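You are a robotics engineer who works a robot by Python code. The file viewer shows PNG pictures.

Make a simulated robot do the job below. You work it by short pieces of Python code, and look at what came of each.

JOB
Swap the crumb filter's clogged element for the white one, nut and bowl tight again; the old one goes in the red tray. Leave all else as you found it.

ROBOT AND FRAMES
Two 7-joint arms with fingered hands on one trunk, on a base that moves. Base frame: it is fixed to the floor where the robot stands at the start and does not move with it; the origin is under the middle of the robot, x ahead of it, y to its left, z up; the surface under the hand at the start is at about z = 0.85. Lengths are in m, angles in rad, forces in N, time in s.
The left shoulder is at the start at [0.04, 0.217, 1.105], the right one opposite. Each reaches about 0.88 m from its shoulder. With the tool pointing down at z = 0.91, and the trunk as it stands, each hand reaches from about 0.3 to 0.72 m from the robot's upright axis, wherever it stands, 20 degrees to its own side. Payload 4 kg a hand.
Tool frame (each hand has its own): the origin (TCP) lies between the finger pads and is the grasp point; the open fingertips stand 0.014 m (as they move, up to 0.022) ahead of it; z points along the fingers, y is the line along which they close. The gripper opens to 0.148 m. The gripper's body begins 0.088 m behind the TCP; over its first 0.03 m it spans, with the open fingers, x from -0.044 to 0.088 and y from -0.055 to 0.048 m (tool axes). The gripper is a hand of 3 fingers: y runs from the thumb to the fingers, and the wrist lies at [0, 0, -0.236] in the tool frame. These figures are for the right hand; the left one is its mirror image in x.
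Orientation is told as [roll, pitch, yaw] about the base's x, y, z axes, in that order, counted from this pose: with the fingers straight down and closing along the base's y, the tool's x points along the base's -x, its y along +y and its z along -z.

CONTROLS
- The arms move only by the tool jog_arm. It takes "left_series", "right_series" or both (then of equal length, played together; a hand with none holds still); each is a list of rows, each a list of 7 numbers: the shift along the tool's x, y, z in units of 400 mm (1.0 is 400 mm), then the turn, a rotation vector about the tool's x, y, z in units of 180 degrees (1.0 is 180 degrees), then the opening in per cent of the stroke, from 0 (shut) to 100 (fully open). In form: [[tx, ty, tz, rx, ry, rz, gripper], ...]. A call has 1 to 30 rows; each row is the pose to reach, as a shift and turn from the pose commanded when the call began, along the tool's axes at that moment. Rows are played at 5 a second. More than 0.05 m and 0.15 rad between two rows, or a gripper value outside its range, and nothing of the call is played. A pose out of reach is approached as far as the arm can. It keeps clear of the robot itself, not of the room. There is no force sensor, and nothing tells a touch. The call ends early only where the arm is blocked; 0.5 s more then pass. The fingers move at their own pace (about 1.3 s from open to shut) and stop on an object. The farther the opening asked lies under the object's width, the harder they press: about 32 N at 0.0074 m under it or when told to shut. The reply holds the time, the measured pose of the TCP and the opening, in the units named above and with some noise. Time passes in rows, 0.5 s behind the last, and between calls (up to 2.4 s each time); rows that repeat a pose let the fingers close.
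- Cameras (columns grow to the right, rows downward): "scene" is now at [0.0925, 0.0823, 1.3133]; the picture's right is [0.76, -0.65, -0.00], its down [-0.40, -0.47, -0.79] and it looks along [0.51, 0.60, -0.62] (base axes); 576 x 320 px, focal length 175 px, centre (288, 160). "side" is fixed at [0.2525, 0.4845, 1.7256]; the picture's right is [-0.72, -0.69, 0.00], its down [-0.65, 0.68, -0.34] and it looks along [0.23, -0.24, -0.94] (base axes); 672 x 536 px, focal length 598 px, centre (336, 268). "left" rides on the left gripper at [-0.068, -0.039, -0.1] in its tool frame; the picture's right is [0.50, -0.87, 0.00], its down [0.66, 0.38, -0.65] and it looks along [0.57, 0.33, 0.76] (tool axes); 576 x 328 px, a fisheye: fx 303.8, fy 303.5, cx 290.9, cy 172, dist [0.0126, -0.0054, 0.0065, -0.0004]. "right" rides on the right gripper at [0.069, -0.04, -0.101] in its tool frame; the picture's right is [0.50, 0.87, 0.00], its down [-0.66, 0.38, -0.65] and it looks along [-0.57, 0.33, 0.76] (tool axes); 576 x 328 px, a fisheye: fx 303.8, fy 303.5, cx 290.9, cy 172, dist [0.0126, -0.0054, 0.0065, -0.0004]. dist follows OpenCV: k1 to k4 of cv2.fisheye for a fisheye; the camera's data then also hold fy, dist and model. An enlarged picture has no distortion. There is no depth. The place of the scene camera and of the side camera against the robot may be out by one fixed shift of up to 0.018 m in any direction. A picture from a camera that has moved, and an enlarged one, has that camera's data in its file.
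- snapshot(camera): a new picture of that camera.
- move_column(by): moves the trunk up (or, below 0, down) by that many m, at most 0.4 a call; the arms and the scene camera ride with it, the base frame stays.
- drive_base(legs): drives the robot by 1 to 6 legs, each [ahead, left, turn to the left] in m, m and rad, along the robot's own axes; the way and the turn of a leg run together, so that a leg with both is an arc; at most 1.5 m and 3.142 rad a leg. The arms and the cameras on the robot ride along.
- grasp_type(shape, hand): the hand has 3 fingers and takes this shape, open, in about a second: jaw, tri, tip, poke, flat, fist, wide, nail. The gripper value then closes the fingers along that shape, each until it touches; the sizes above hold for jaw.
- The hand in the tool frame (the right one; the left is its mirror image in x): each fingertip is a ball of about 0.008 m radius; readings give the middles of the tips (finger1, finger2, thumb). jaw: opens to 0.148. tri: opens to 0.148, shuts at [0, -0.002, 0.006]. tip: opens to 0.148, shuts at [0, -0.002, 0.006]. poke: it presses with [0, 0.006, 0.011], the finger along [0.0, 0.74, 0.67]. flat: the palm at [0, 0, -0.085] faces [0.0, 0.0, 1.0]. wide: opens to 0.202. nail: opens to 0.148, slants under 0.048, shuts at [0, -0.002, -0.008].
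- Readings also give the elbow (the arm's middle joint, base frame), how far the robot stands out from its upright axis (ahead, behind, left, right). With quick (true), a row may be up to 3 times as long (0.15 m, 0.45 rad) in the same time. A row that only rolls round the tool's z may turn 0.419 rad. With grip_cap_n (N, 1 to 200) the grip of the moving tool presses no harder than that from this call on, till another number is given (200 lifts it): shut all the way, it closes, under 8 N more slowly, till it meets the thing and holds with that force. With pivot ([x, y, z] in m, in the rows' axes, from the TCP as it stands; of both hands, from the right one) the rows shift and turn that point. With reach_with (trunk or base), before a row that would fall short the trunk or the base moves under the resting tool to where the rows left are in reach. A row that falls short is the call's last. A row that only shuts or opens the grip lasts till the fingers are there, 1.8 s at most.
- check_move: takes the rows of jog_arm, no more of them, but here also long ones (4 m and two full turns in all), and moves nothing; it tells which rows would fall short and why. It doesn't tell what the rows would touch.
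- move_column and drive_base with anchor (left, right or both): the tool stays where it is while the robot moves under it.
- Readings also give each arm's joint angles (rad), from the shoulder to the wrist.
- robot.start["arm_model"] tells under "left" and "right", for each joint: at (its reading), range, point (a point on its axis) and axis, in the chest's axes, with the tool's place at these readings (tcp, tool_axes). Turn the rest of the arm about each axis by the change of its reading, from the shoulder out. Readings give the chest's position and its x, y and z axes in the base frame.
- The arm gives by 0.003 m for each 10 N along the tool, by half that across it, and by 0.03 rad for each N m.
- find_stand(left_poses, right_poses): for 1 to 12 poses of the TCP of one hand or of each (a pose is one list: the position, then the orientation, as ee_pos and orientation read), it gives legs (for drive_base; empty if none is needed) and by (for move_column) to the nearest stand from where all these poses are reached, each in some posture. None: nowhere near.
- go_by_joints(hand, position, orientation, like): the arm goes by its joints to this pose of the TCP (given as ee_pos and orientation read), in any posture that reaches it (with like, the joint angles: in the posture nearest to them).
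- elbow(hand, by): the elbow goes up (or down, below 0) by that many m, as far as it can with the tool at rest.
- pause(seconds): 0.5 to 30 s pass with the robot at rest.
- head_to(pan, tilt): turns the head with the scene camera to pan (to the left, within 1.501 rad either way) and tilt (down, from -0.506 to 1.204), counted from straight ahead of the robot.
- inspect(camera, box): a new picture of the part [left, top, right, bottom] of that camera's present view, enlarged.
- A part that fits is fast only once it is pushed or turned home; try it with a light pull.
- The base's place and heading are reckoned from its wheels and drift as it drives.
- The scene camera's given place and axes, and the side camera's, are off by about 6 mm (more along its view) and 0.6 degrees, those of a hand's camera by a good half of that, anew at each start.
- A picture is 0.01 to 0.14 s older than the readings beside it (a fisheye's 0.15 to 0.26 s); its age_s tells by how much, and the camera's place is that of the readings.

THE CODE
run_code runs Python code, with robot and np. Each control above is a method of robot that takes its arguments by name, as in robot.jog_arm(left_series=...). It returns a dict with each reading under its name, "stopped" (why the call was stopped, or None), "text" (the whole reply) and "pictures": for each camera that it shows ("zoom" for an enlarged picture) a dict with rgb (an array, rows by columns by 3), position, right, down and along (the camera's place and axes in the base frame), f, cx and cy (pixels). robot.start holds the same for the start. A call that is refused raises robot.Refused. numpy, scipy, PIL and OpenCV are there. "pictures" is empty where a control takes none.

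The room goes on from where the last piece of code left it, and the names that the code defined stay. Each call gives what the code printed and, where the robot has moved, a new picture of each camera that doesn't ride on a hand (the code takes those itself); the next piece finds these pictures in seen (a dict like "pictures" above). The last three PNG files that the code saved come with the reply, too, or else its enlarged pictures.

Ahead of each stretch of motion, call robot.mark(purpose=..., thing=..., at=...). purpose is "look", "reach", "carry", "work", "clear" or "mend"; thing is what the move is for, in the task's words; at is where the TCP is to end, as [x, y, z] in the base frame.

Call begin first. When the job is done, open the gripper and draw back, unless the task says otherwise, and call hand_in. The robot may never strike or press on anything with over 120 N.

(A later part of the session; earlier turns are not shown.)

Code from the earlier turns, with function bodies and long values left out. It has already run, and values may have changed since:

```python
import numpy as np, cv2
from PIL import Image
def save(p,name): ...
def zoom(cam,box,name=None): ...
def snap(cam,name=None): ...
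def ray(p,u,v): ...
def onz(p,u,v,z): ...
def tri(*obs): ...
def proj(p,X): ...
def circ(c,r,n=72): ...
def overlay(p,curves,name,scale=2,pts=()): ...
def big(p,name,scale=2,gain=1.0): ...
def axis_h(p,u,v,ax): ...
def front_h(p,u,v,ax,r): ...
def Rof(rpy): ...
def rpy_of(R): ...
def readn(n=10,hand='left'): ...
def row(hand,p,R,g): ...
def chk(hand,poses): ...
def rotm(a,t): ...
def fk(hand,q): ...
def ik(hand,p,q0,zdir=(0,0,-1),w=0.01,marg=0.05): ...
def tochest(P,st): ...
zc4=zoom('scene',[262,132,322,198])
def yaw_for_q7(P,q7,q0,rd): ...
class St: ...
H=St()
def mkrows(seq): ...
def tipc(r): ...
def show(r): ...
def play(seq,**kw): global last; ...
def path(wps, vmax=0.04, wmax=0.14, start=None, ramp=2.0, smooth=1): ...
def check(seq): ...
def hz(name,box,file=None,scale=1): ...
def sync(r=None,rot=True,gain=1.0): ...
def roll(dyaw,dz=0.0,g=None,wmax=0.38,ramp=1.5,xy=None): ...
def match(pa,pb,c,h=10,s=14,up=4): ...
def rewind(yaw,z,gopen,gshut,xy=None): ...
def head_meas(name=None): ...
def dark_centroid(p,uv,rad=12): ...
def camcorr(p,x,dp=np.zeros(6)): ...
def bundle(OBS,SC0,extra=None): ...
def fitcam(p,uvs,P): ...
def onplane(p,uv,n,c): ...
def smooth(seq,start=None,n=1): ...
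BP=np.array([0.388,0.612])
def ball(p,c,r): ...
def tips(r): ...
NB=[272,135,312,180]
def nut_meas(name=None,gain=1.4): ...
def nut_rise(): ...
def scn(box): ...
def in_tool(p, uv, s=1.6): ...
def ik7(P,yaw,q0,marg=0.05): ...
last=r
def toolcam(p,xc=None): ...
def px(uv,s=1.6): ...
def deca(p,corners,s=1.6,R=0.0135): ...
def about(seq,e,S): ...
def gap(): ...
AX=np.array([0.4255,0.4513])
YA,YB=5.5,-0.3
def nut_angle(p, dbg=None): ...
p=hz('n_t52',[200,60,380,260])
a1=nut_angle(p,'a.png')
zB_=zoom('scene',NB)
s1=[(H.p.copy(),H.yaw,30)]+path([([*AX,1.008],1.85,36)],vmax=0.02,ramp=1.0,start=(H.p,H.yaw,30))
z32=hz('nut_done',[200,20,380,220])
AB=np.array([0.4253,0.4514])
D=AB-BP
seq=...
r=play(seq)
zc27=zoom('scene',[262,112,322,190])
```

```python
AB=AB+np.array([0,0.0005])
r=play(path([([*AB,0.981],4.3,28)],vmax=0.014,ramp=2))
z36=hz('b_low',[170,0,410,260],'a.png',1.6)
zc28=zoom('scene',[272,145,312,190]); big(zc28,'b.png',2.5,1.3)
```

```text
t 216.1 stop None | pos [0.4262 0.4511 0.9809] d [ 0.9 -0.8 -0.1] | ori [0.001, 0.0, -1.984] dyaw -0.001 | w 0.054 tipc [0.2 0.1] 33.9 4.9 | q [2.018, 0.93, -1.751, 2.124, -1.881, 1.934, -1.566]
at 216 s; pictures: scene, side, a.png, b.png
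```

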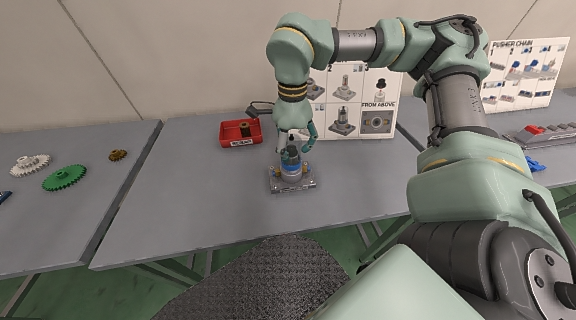

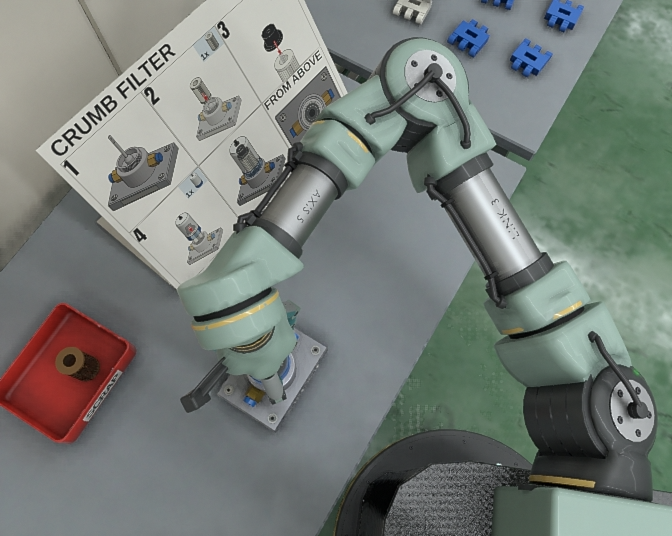

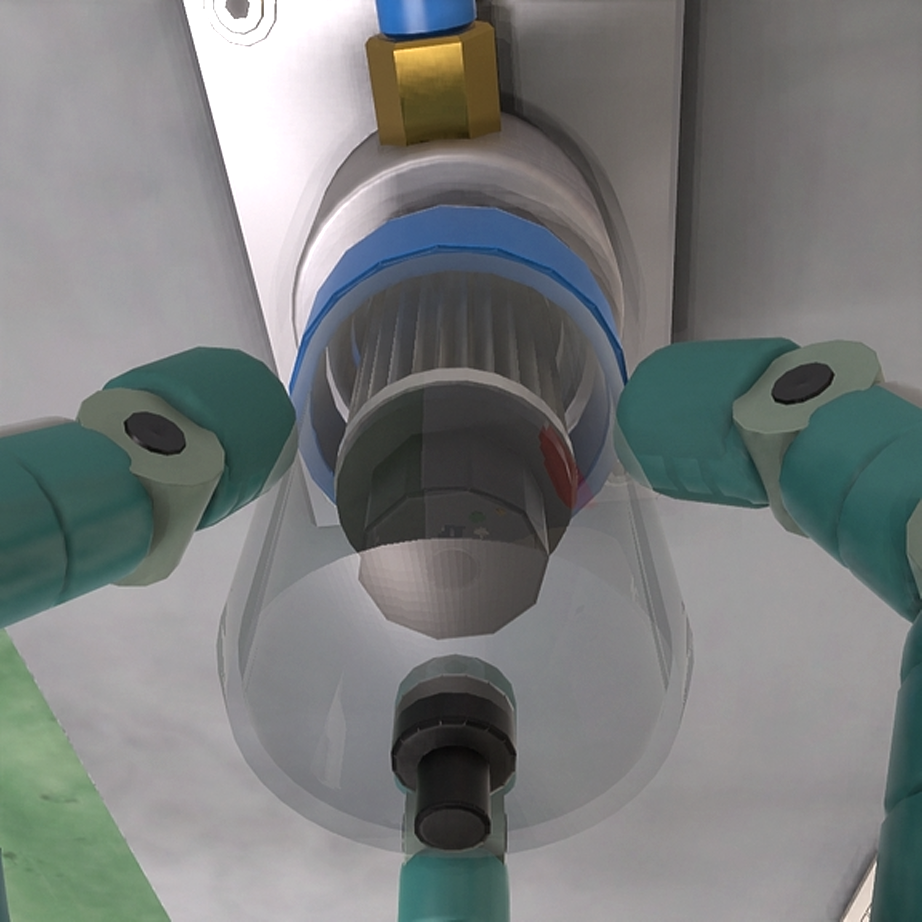

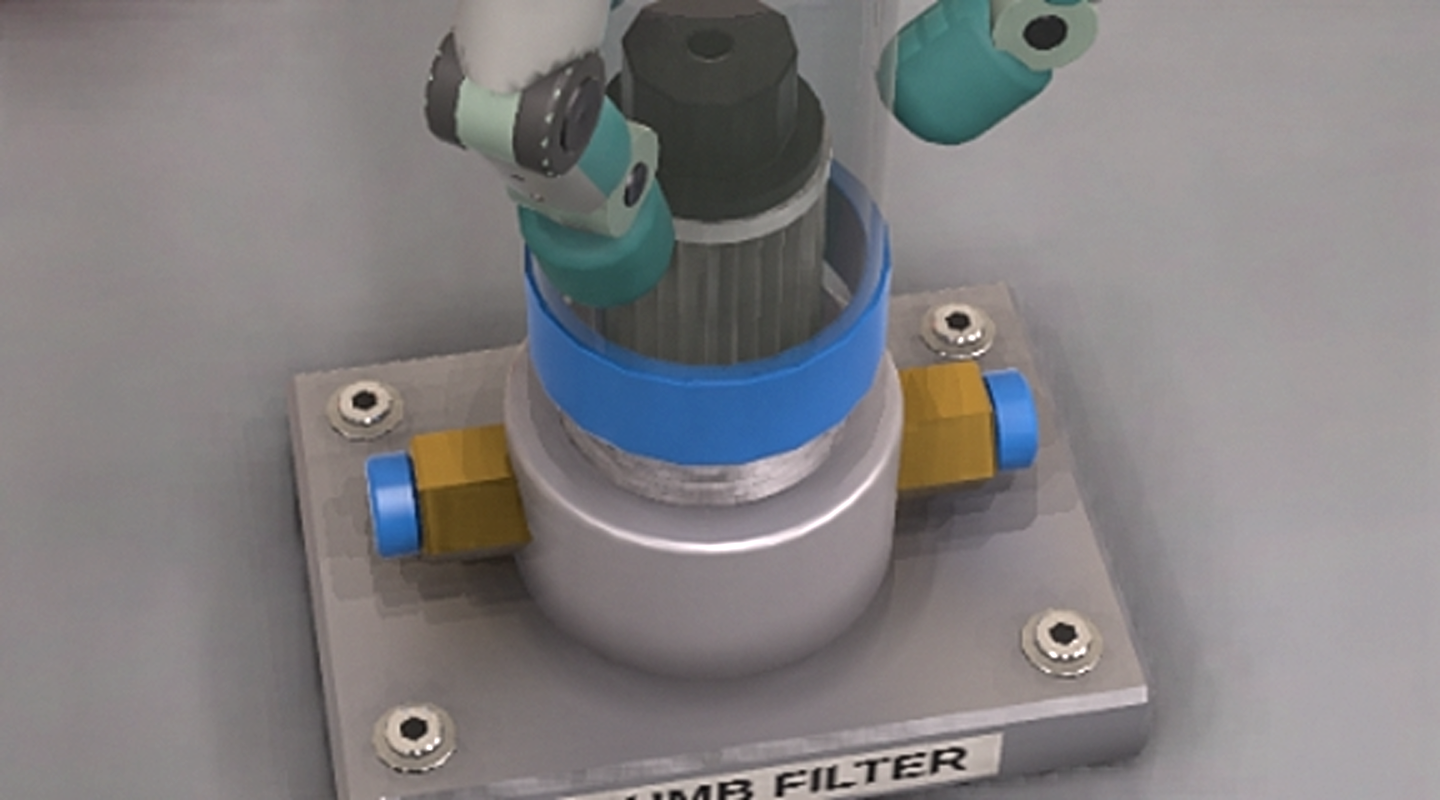

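```python
robot.mark(purpose='work',thing="screw the filter's bowl on",at=[*AB,0.964])
r=play(path([([*AB,0.9705],5.5,28)],wmax=0.145,ramp=1.2))
zc29=head_meas(); z37=hz('b_seat',[170,0,410,260]); print('knob in hand',match(z36,z37,(283,480),(40,50),20))
r=play(roll(YB-YA,-0.0022,wmax=0.36,ramp=2))
zc30=head_meas('b.png'); z38=hz('b_t1',[170,0,410,260],'a.png',1.6); print('knob in hand',match(z36,z38,(283,480),(40,50),20))
```

```text
t 218.7 stop None | pos [0.4227 0.4531 0.9712] d [-2.6  1.2  0.7] | ori [-0.007, -0.001, -0.804] dyaw -0.021 | w 0.0541 tipc [-1.3  0. ] 33.8 4.8 | q [2.058, 0.922, -1.84, 2.131, -1.841, 1.85, -2.716]
screws [array([-1.25, -0.25]), array([-1.25,  0.  ])] knob (array([-1.5, -9. ]), 0.94) rise mm 5.99
knob in hand (array([-7.  ,  9.25]), 0.78)
t 223.1 stop None | pos [0.426  0.4512 0.9695] d [ 0.7 -0.7  1.2] | ori [-0.001, 0.001, -0.307] dyaw -0.007 | w 0.0546 tipc [1.1 0.1] 33.9 5.0 | q [1.546, 0.904, -1.168, 2.135, -2.318, 2.447, 2.808]
screws [array([-2.5,  1. ]), array([-2.5,  1. ])] knob (array([-3.5 , -4.75]), 0.91) rise mm 3.88
knob in hand (array([2.5, 0.5]), 0.93)
at 223 s; pictures: scene, side, b.png, a.png
```

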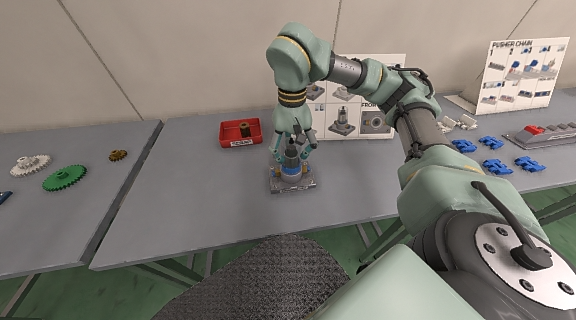

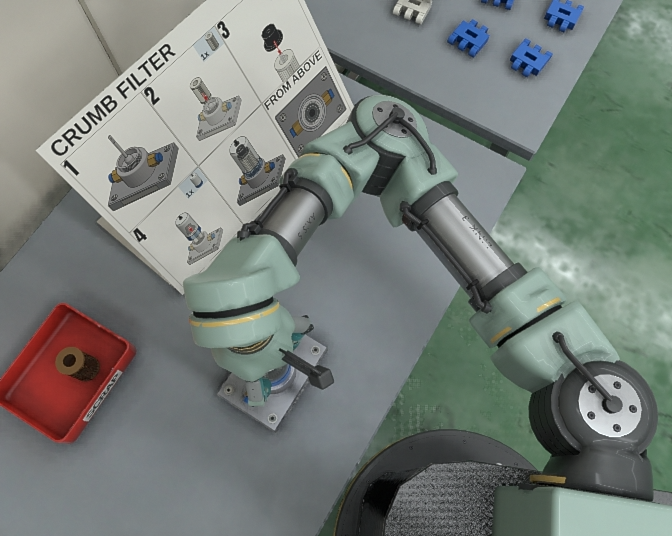

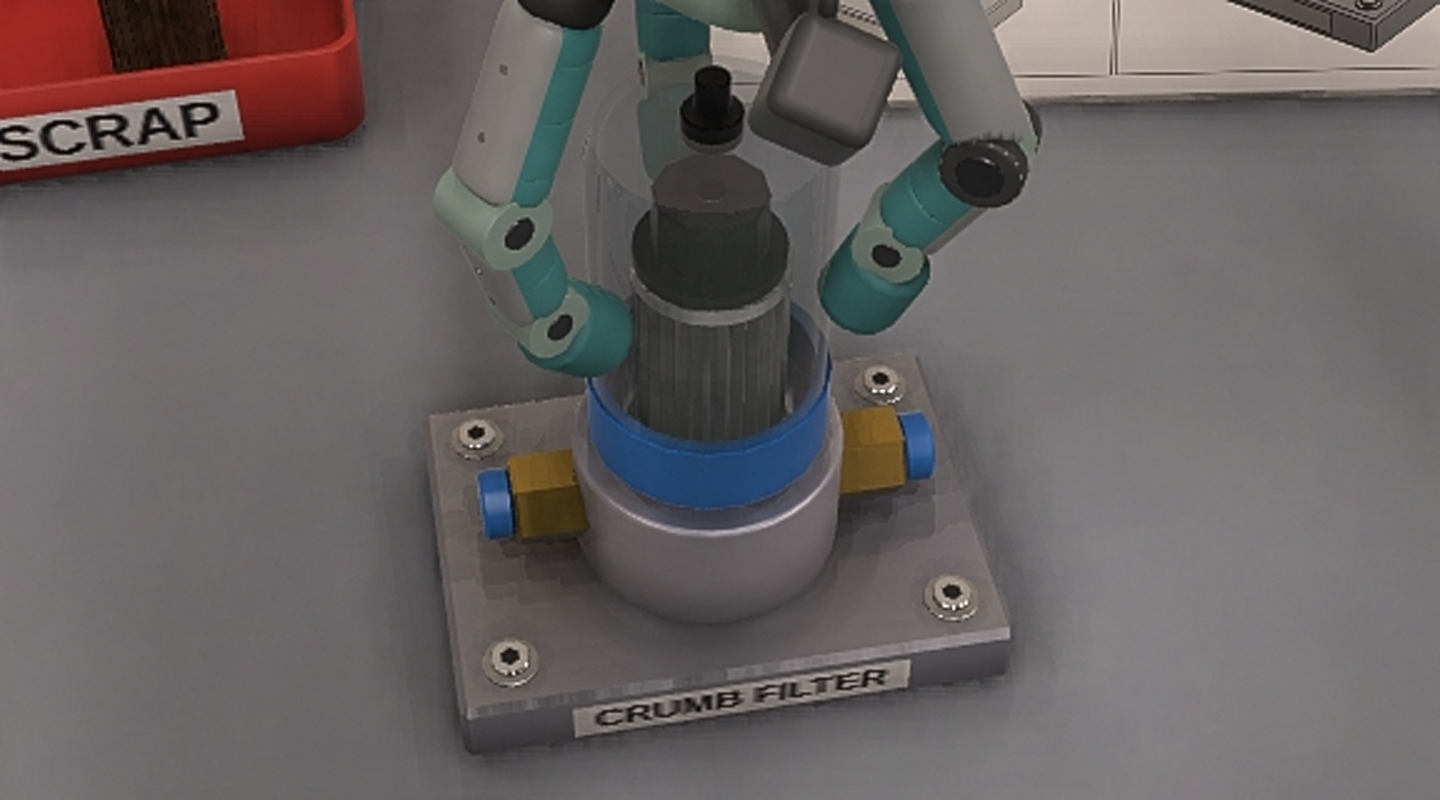

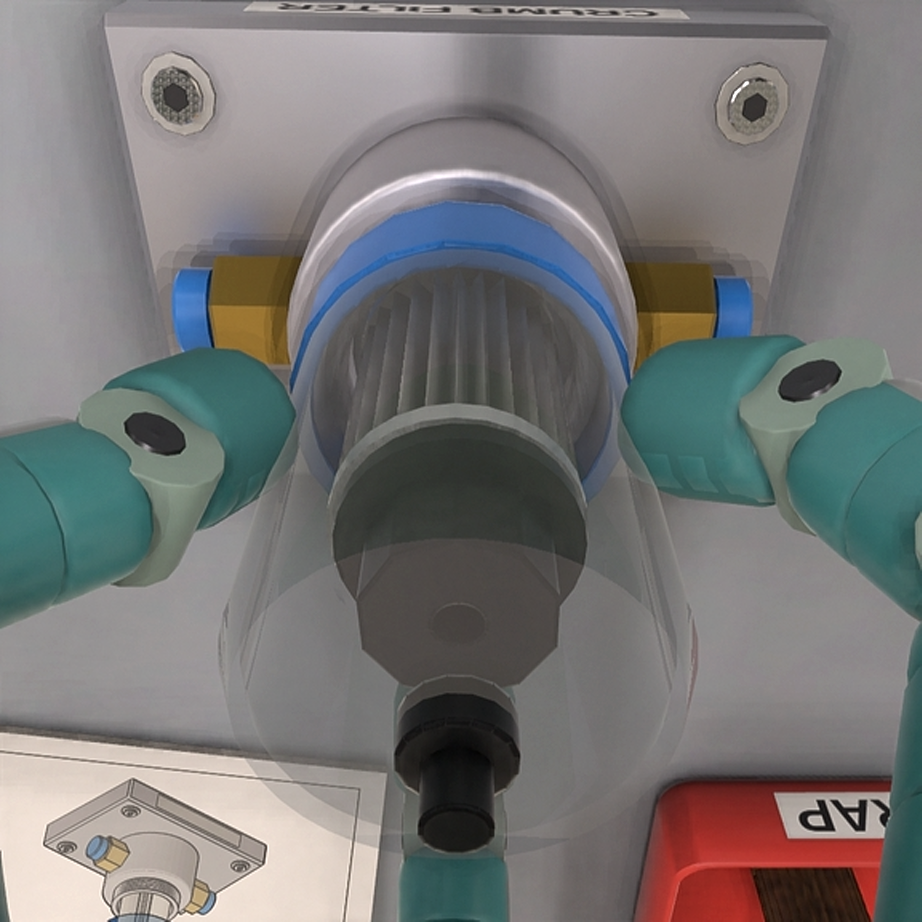

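```python
AX=np.array([0.4253,0.4516])
for i,zz_ in ((2,0.968),(3,0.9665)):
    r=play(rewind(YA,zz_,47,28),grip_cap_n=200); head_meas()
    p=hz('b_tg%d'%i,[170,0,410,260])
    r=play(roll(YB-YA,-0.002,wmax=0.4)); print(r['right_fingertips'])
    head_meas('b.png'); p=hz('b_t%d'%i,[170,0,410,260],'a.png',1.6)
    if r['stopped']: break
```

```text
t 228.9 stop None | pos [0.4243 0.4512 0.967 ] d [-1.  -0.4 -1. ] | ori [0.0, 0.003, -0.783] dyaw 0.0 | w 0.0517 tipc [0.9 0.8] 32.8 5.2 | q [2.042, 0.929, -1.833, 2.142, -1.857, 1.845, -2.726]
screws [array([-2.25,  1.  ]), array([-2.25,  1.  ])] knob (array([-3.  , -4.75]), 0.92) rise mm 3.88
t 232.8 stop None | pos [0.4254 0.4508 0.9651] d [ 0.1 -0.8 -0.9] | ori [-0.001, 0.002, -0.3] dyaw 0.0 | w 0.0519 tipc [0.9 0.8] 32.8 5.2 | q [1.546, 0.909, -1.185, 2.14, -2.3, 2.416, 2.826]
[[0.0294, 0.0171, 0.0052], [-0.0278, 0.0168, 0.0054], [0.0, -0.032, 0.0049]]
screws [array([-2.5,  1. ]), array([-2.75,  1.25])] knob (array([-3.5, -1.5]), 0.91) rise mm 1.77
t 238.5 stop None | pos [0.4241 0.4506 0.9657] d [-1.2 -1.  -0.8] | ori [-0.003, 0.0, -0.787] dyaw -0.004 | w 0.0521 tipc [0.5 1.1] 33.1 5.2 | q [2.044, 0.929, -1.838, 2.142, -1.855, 1.843, -2.724]
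screws [array([-2.,  1.]), array([-2.  ,  1.25])] knob (array([-3., -2.]), 0.92) rise mm 2.11
t 242.3 stop None | pos [0.4255 0.4504 0.9644] d [ 0.2 -1.2 -0.1] | ori [-0.001, 0.002, -0.297] dyaw 0.003 | w 0.052 tipc [1.6 1. ] 33.0 5.2 | q [1.559, 0.911, -1.196, 2.14, -2.29, 2.405, 2.829]
[[0.0303, 0.0173, 0.0053], [-0.0275, 0.0165, 0.0054], [0.0, -0.032, 0.0049]]
screws [array([-2.25, -0.5 ]), array([-2.75, -0.25])] knob (array([-3.5 , -1.75]), 0.94) rise mm 0.93
at 242 s; pictures: scene, side, b.png, a.png
```

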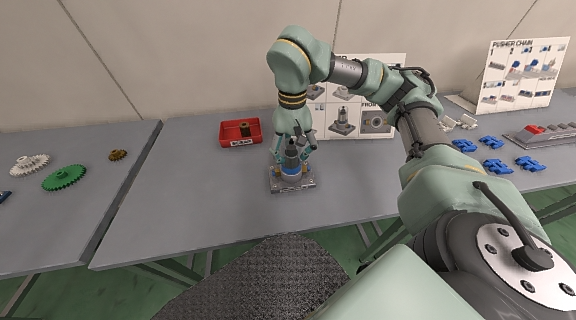

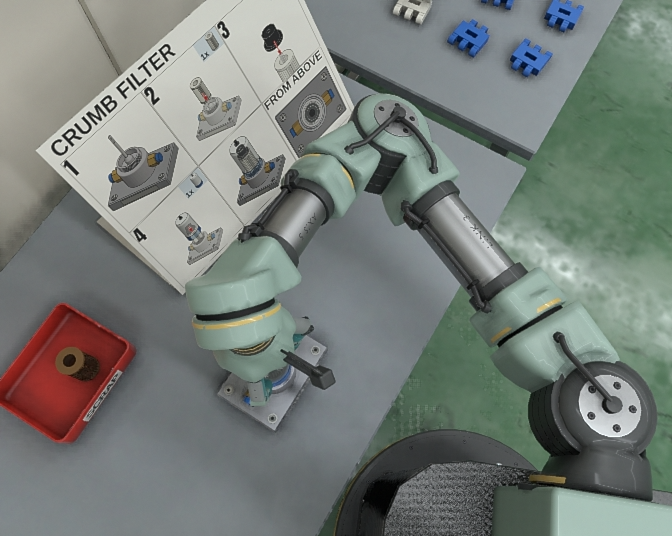

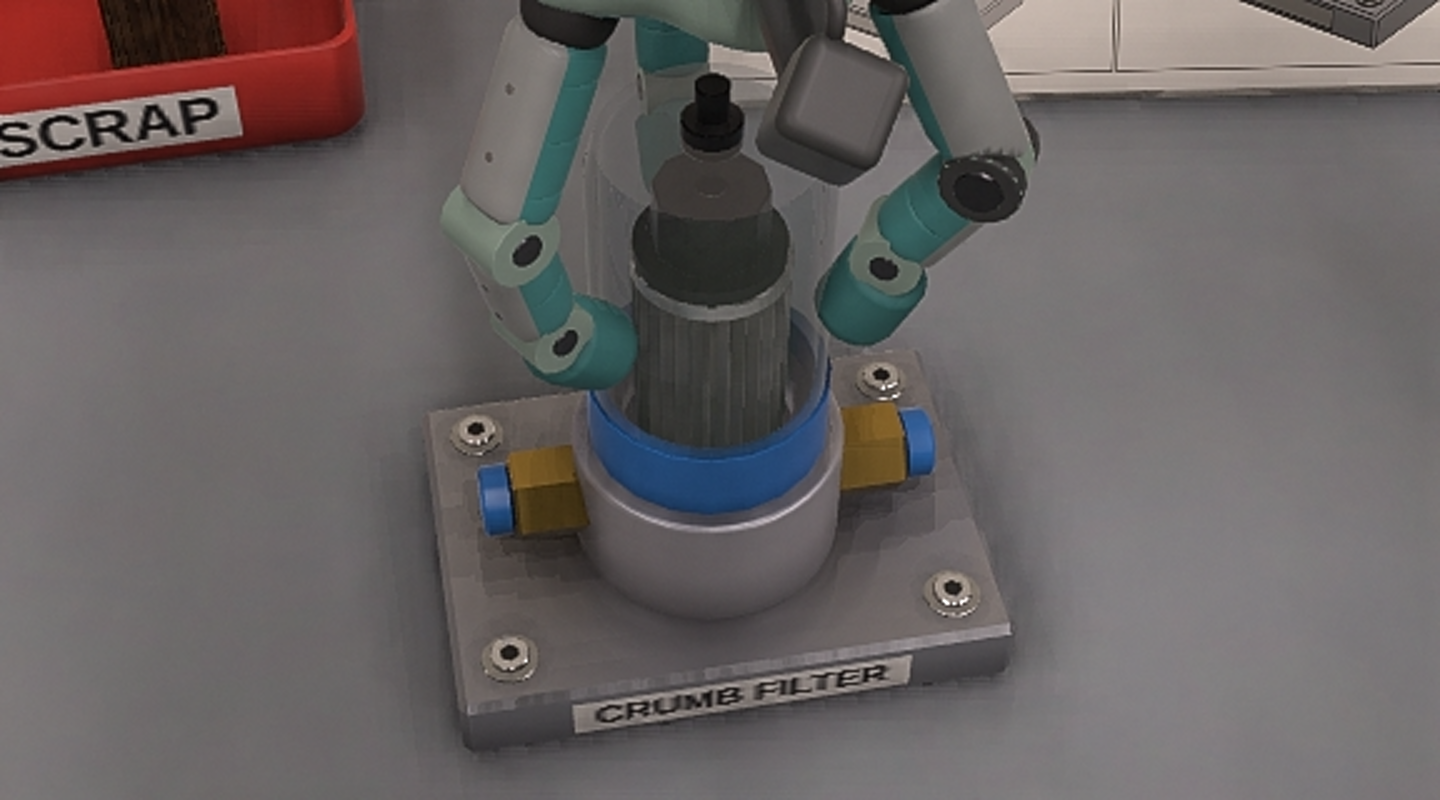

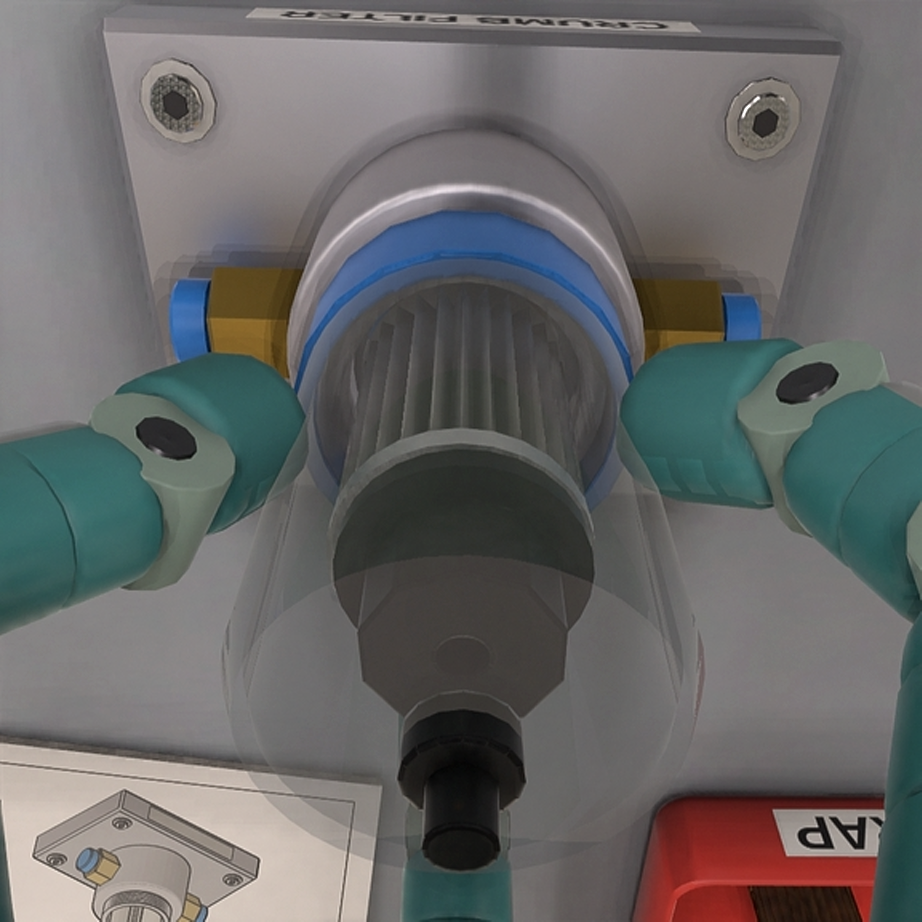

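```python
def twist(r):
    T=np.array(r['right_fingertips']); a=np.degrees(np.arctan2(T[:,1],T[:,0])); return round(((a[0]-30)+(a[1]-150))/2,1)
r=play(rewind(3.6,0.9645,47,28)); print('twist',twist(r))
p=hz('b_tg4',[170,0,410,260])
for j,dy in enumerate((-1.45,-0.45,-0.45,-0.45)):
    r=play(roll(dy,-0.0004 if j==0 else -0.0001,wmax=0.25 if j==0 else 0.15,ramp=1)); tw=twist(r); print('yaw',round(H.yaw,2),'twist',tw,r['right_fingertips'])
    head_meas('b.png'); p=hz('b_t4%d'%j,[170,0,410,260],'a.png',1.6)
    dy_=(r['right_orientation'][2]-H.yaw+np.pi)%(2*np.pi)-np.pi
    if r['stopped'] or abs(tw)>3 or abs(dy_)>0.02: break
```

```text
t 247.2 stop None | pos [0.4264 0.4513 0.9644] d [ 1.1 -0.3 -0.1] | ori [0.002, -0.001, -2.685] dyaw -0.002 | w 0.0562 tipc [-0.5 -0.5] 34.1 4.8 | q [1.932, 0.939, -1.691, 2.142, -1.943, 1.958, -0.857]
twist -1.2
t 249.2 stop None | pos [0.425  0.4506 0.9632] d [-0.3 -1.  -0.9] | ori [0.003, 0.0, 2.149] dyaw -0.001 | w 0.0558 tipc [-0.4 -0.4] 34.2 4.9 | q [1.819, 0.944, -1.546, 2.14, -2.025, 2.07, 0.55]
yaw 2.15 twist -2.0 [[0.0298, 0.0157, 0.0055], [-0.0291, 0.0181, 0.0044], [-0.0002, -0.0346, 0.0047]]
screws [array([-2. , -0.5]), array([-2.25, -0.5 ])] knob (array([-3., -1.]), 0.99) rise mm 0.34
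t 250.6 stop None | pos [0.4242 0.4529 0.9636] d [-1.1  1.3 -0.4] | ori [0.001, 0.003, 1.723] dyaw 0.023 | w 0.0556 tipc [ 1.7 -0.7] 34.0 4.4 | q [1.777, 0.941, -1.491, 2.143, -2.061, 2.115, 0.962]
yaw 1.7 twist -6.2 [[0.0323, 0.0142, 0.0046], [-0.026, 0.019, 0.0039], [-0.0002, -0.0346, 0.0047]]
screws [array([-0.5, -0.5]), array([-0.75, -0.5 ])] knob (array([-1.  , -0.75]), 0.93) rise mm 0.17
at 251 s; pictures: scene, side, b.png, a.png
```

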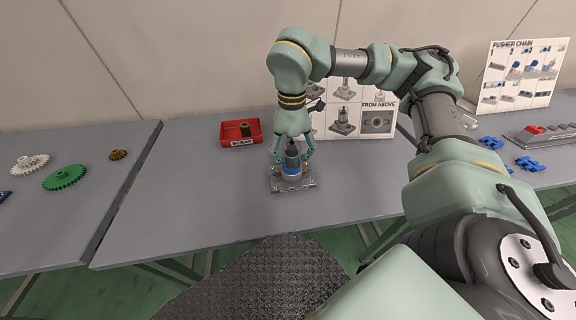

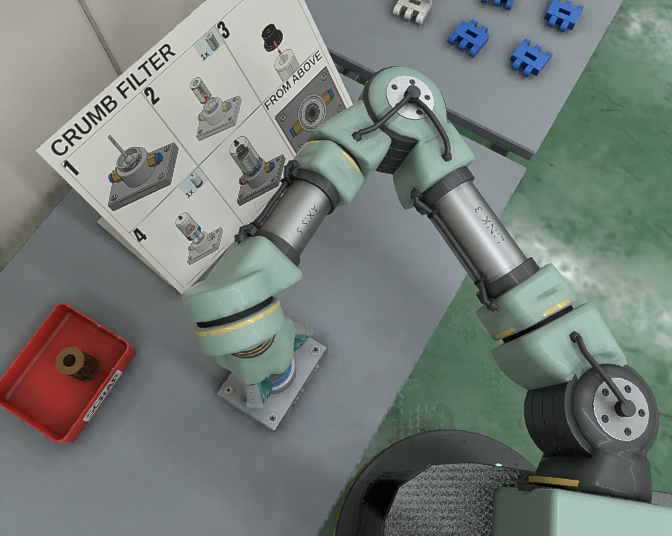

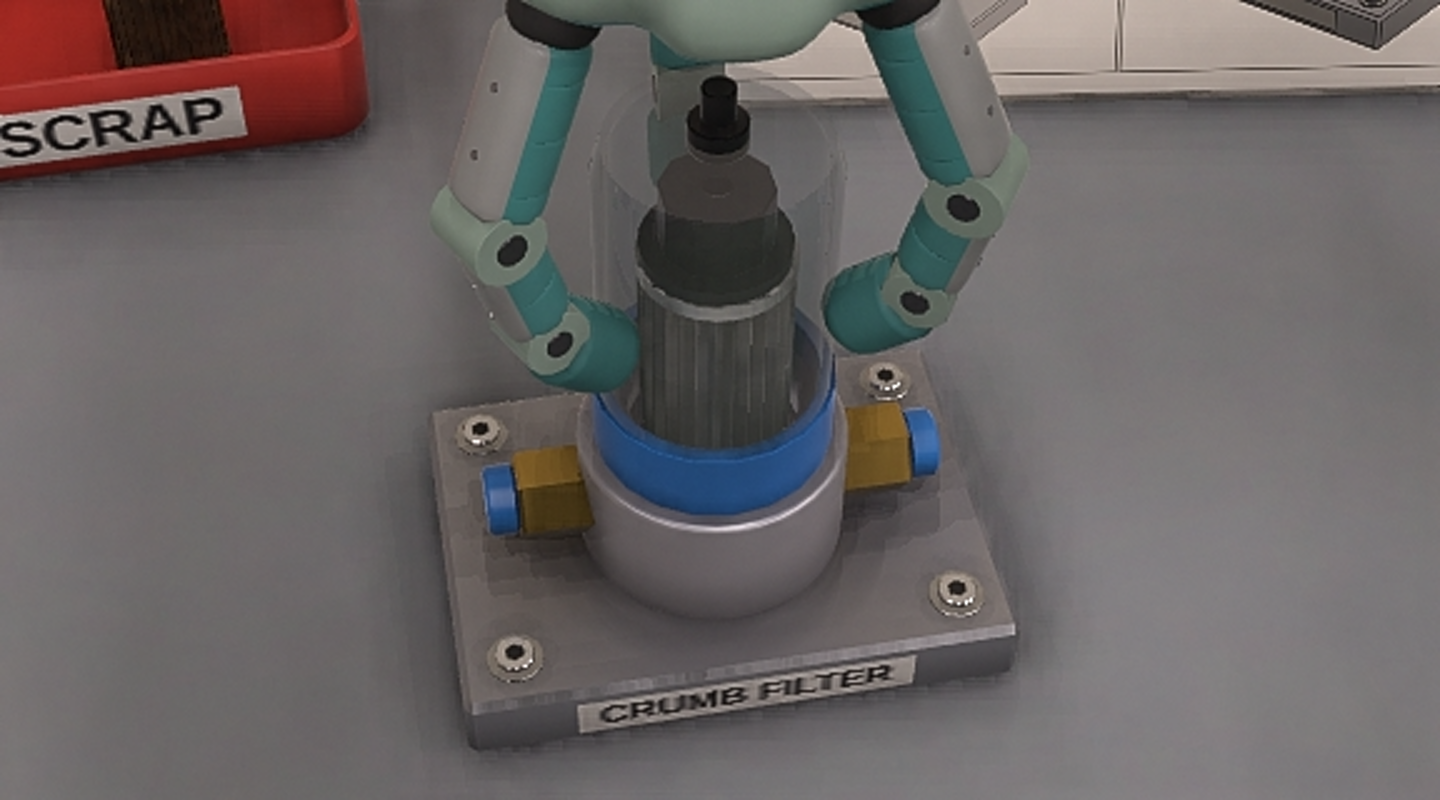

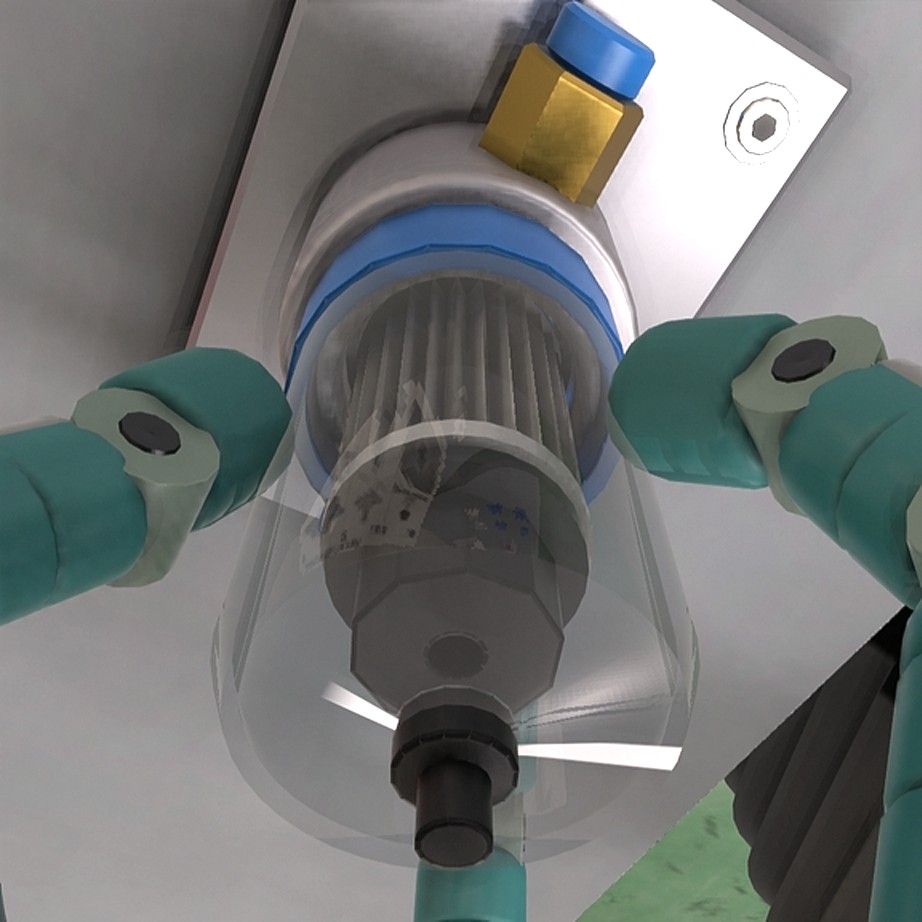

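```python
pA=hz('col_a',[225,25,355,125]); sA=zoom('scene',[278,160,306,182])
r=play(roll(-0.16,0.0,wmax=0.06,ramp=1)); print('twist',twist(r),r['right_fingertips'])
pB=hz('col_b',[225,25,355,125]); sB=zoom('scene',[278,160,306,182]); head_meas()
im=np.vstack([np.asarray(pA['rgb'])[100:420],np.asarray(pB['rgb'])[100:420]]); Image.fromarray(cv2.resize(im.astype(np.uint8),None,fx=2,fy=2,interpolation=cv2.INTER_CUBIC)).save('a.png')
im=np.vstack([np.asarray(sA['rgb']),np.asarray(sB['rgb'])]); Image.fromarray(cv2.resize(np.clip(im*1.3,0,255).astype(np.uint8),None,fx=2,fy=2,interpolation=cv2.INTER_CUBIC)).save('b.png')
```

```text
t 252.1 stop None | pos [0.4245 0.453  0.9635] d [-0.8  1.4 -0.5] | ori [-0.001, 0.003, 1.582] dyaw 0.042 | w 0.0547 tipc [ 1.5 -1.2] 33.5 4.7 | q [1.763, 0.937, -1.473, 2.143, -2.075, 2.133, 1.098]
twist -11.5 [[0.0327, 0.011, 0.0049], [-0.0236, 0.021, 0.0046], [-0.0002, -0.0346, 0.0047]]
screws [array([-1.25, -0.25]), array([-1.75, -0.25])] knob (array([-2.  , -0.75]), 0.93) rise mm 0.34
at 252 s; pictures: scene, side, a.png, b.png
```

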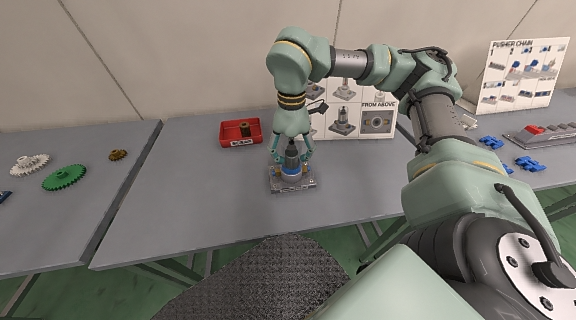

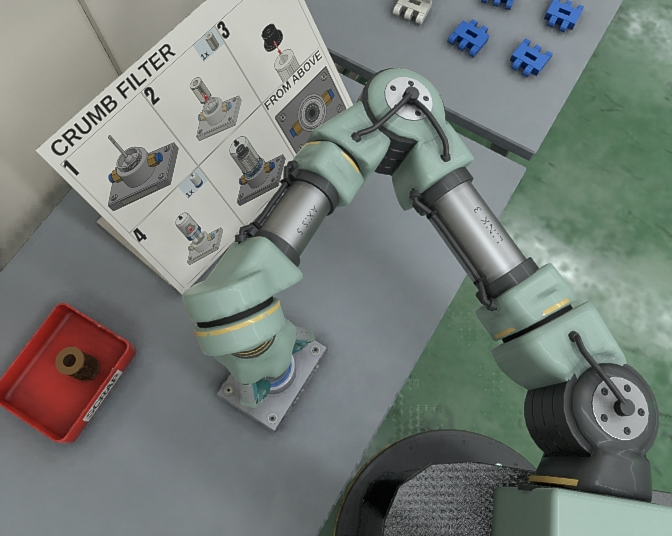

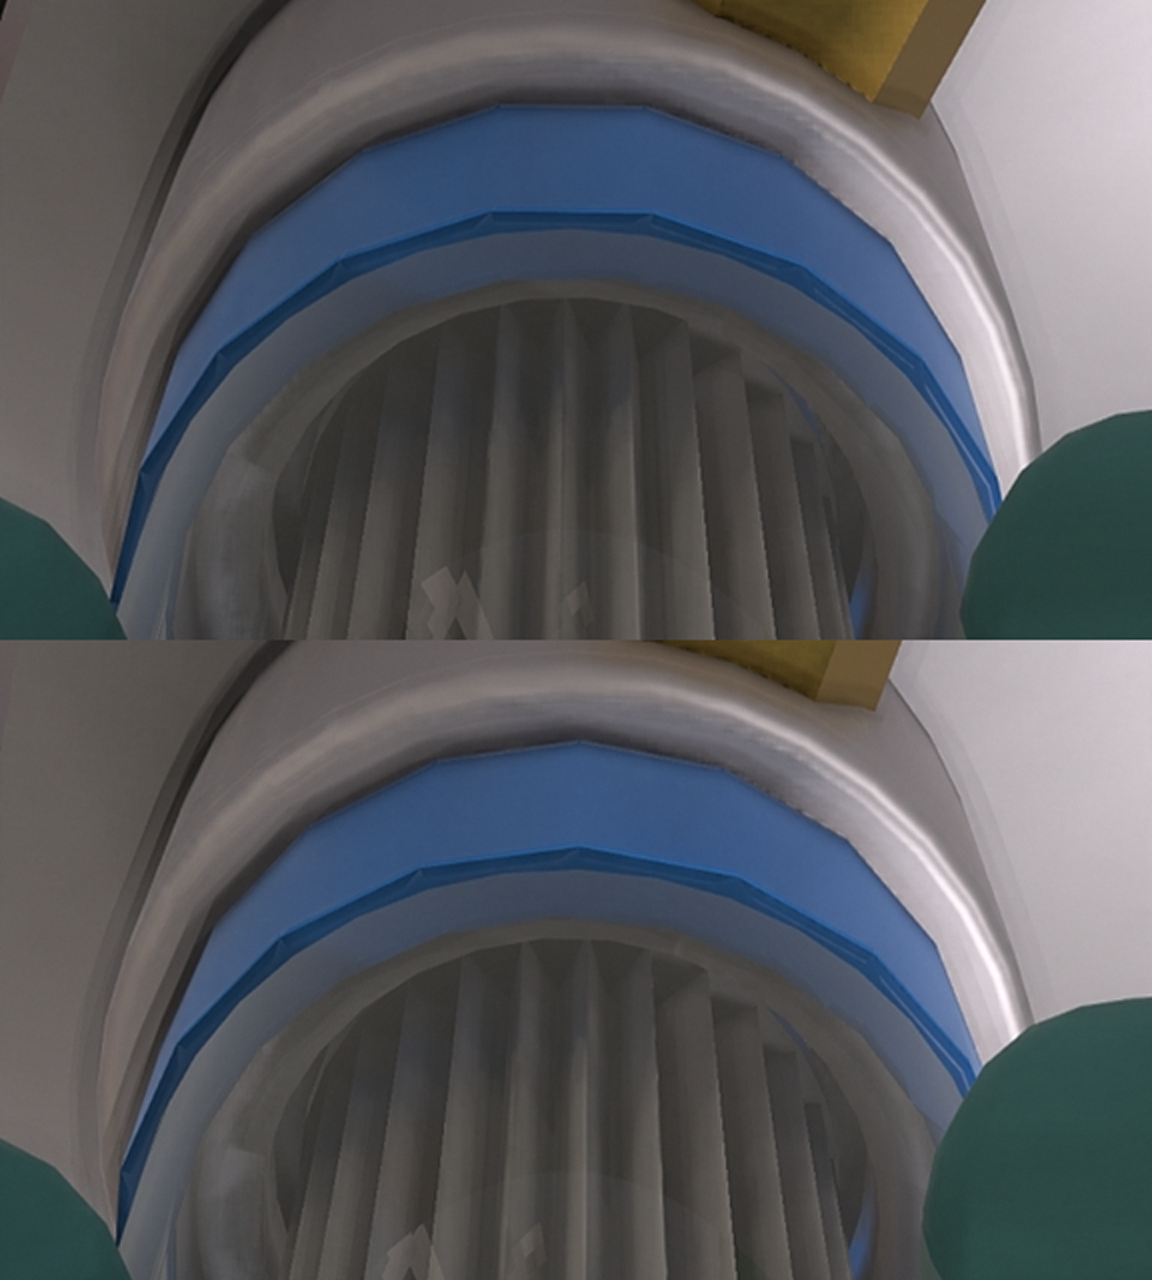

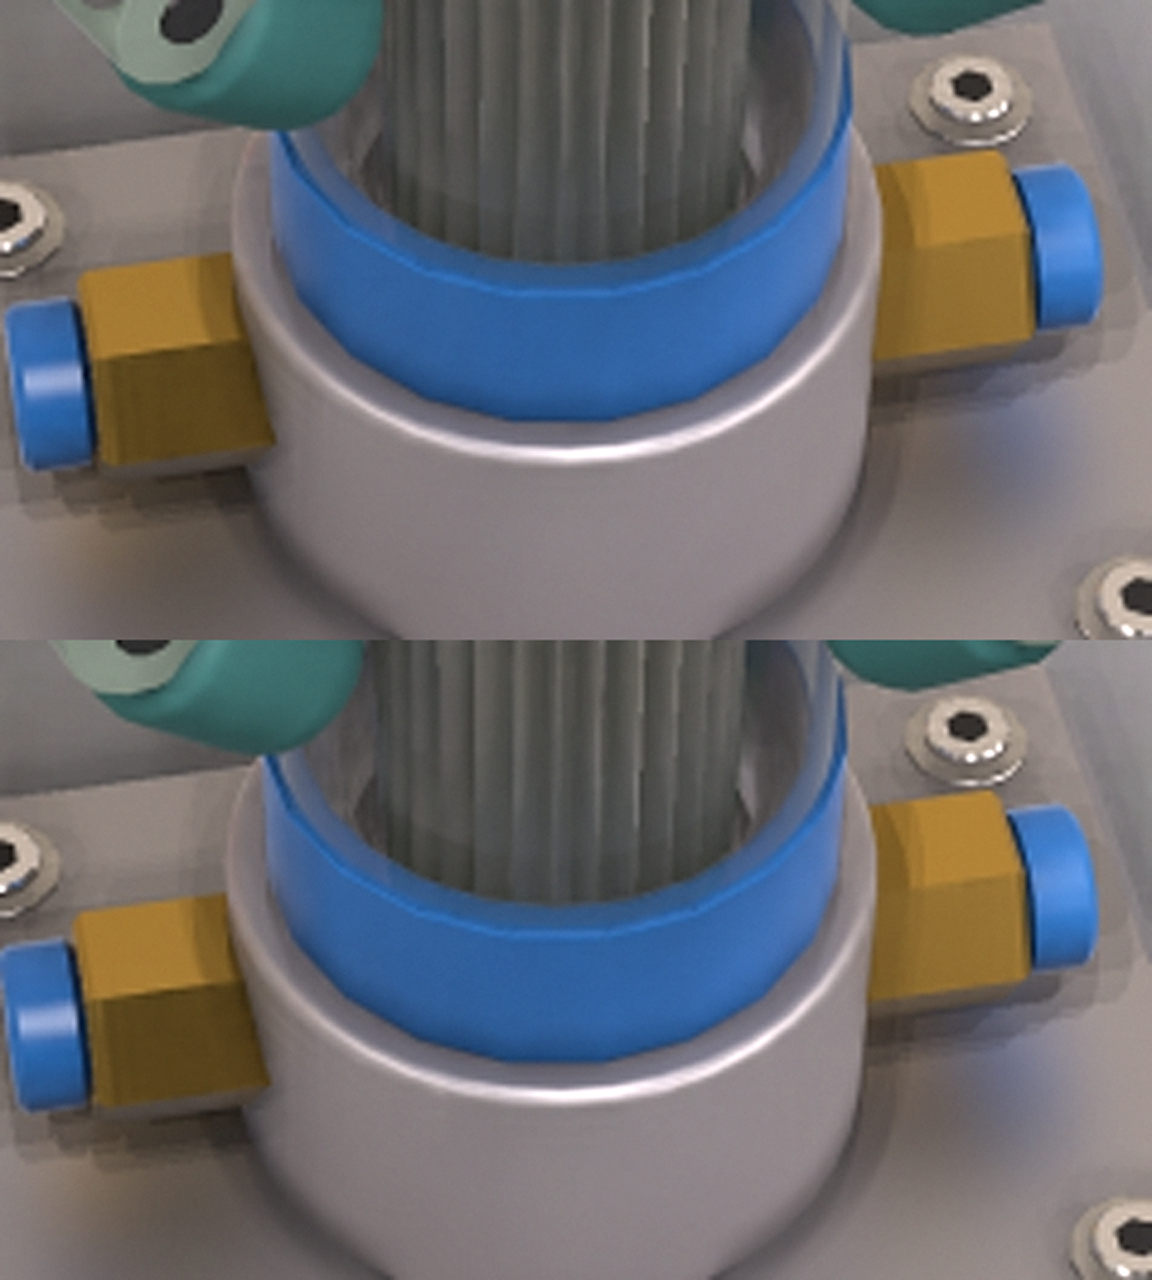

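```python
END=[0.36,0.57,1.11]
robot.mark(purpose='clear',thing="the filter's bowl, now tight",at=END)
s1=[(H.p.copy(),H.yaw,55)]+smooth(path([([*AX,1.045],H.yaw,75),([0.41,0.48,1.09],H.yaw,95),(END,H.yaw,100)],vmax=0.03,start=(H.p,H.yaw,55)))
c=check(s1); print(c)
if 'every row' in c: r=play(s1)
zE=head_meas(); 
im=np.vstack([np.asarray(zc4['rgb']),np.asarray(zE['rgb'])]); Image.fromarray(cv2.resize(np.clip(im*1.25,0,255).astype(np.uint8),None,fx=2,fy=2,interpolation=cv2.INTER_CUBIC)).save('a.png')
big(zoom('scene',[205,45,420,210]),'b.png',2.2,1.1)
```

```text
every row is in reach
right fingertips at the last pose, as now bent (base frame): [[0.348, 0.538, 1.105], [0.34, 0.595, 1.106], [0.394, 0.569, 1.105]]
t 255.8 stop None | pos [0.3593 0.5704 1.1112] d [-0.7  0.4  1.2] | ori [0.0, 0.004, 1.539] dyaw -0.001 | w 0.148 tipc [0.4 0.3] 81.4 6.3 | q [2.03, 0.504, -1.391, 1.791, -1.951, 2.356, 1.166]
screws [array([-0.5, -0.5]), array([-1.  , -0.25])] knob (array([-1.  , -0.75]), 0.98) rise mm 0.25
at 256 s; pictures: scene, side, a.png, b.png
```

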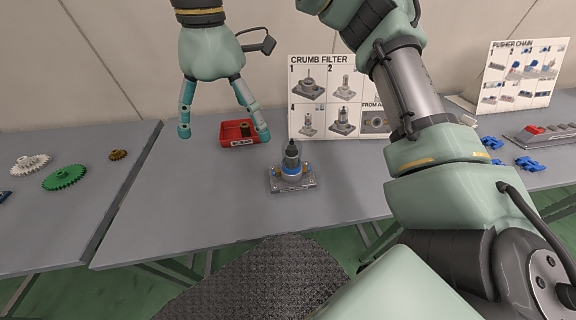

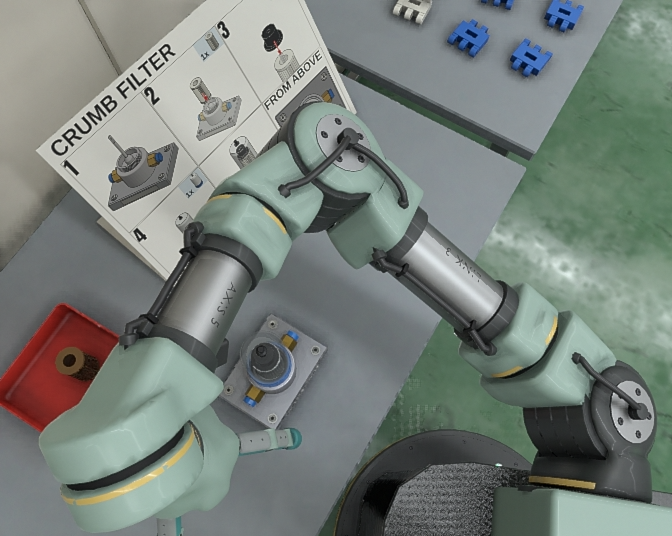

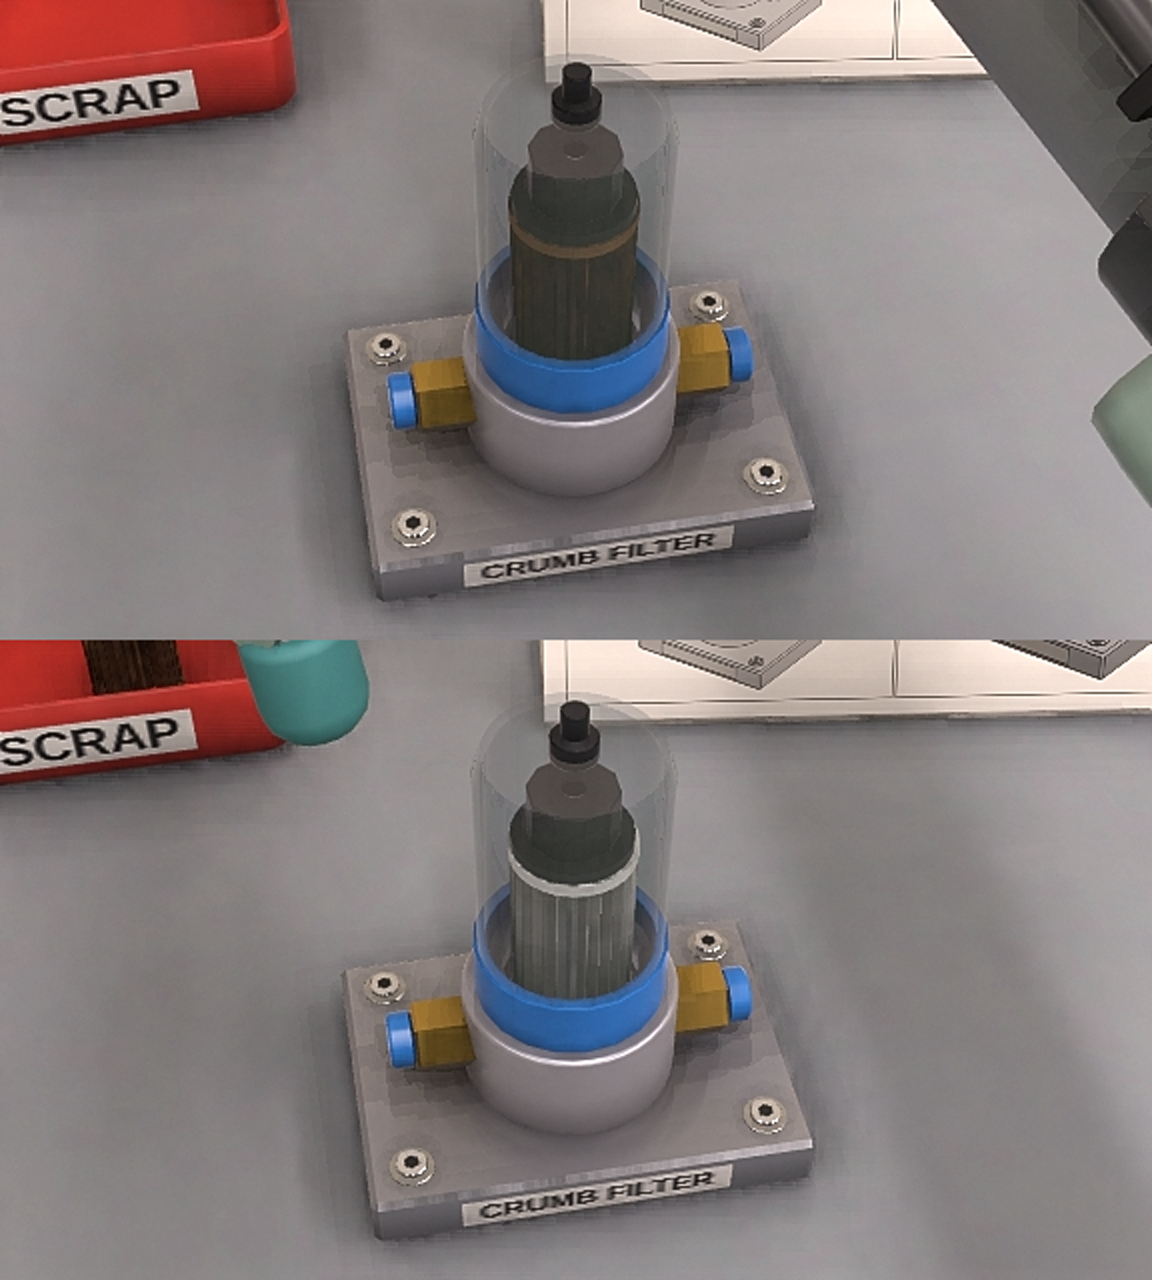

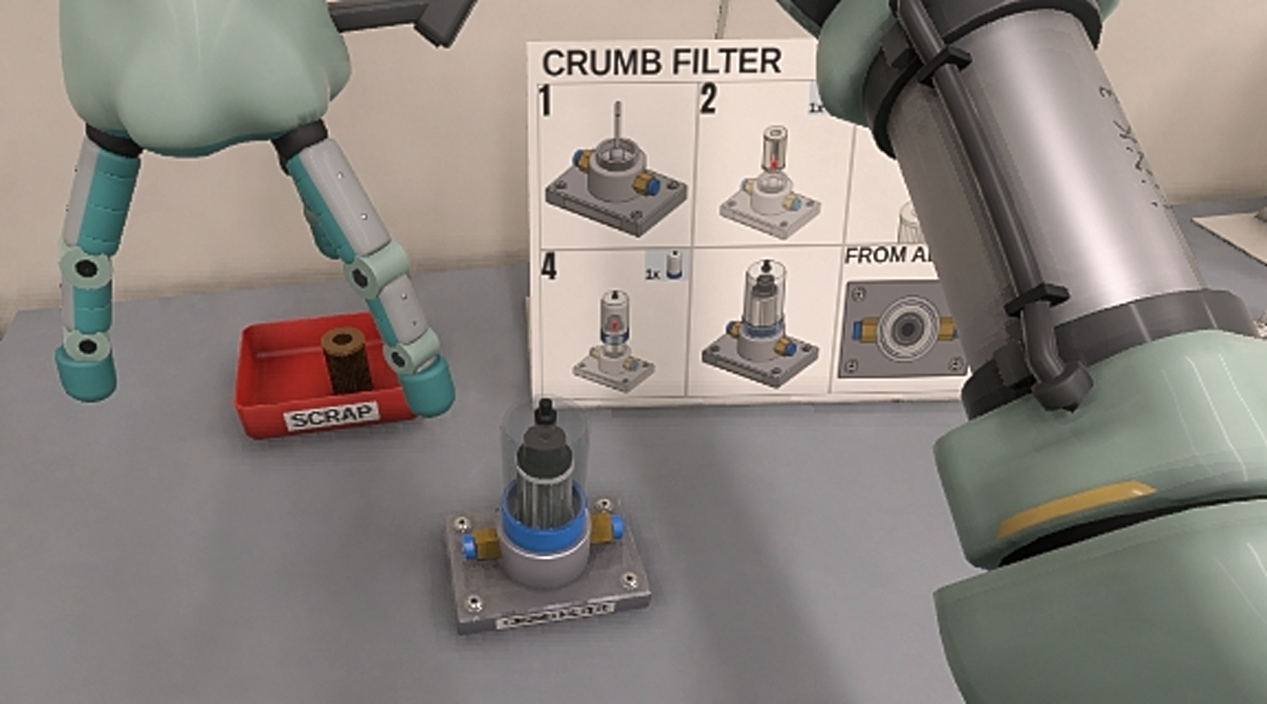

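Request:
hand_in()

```text
Handed in.
```

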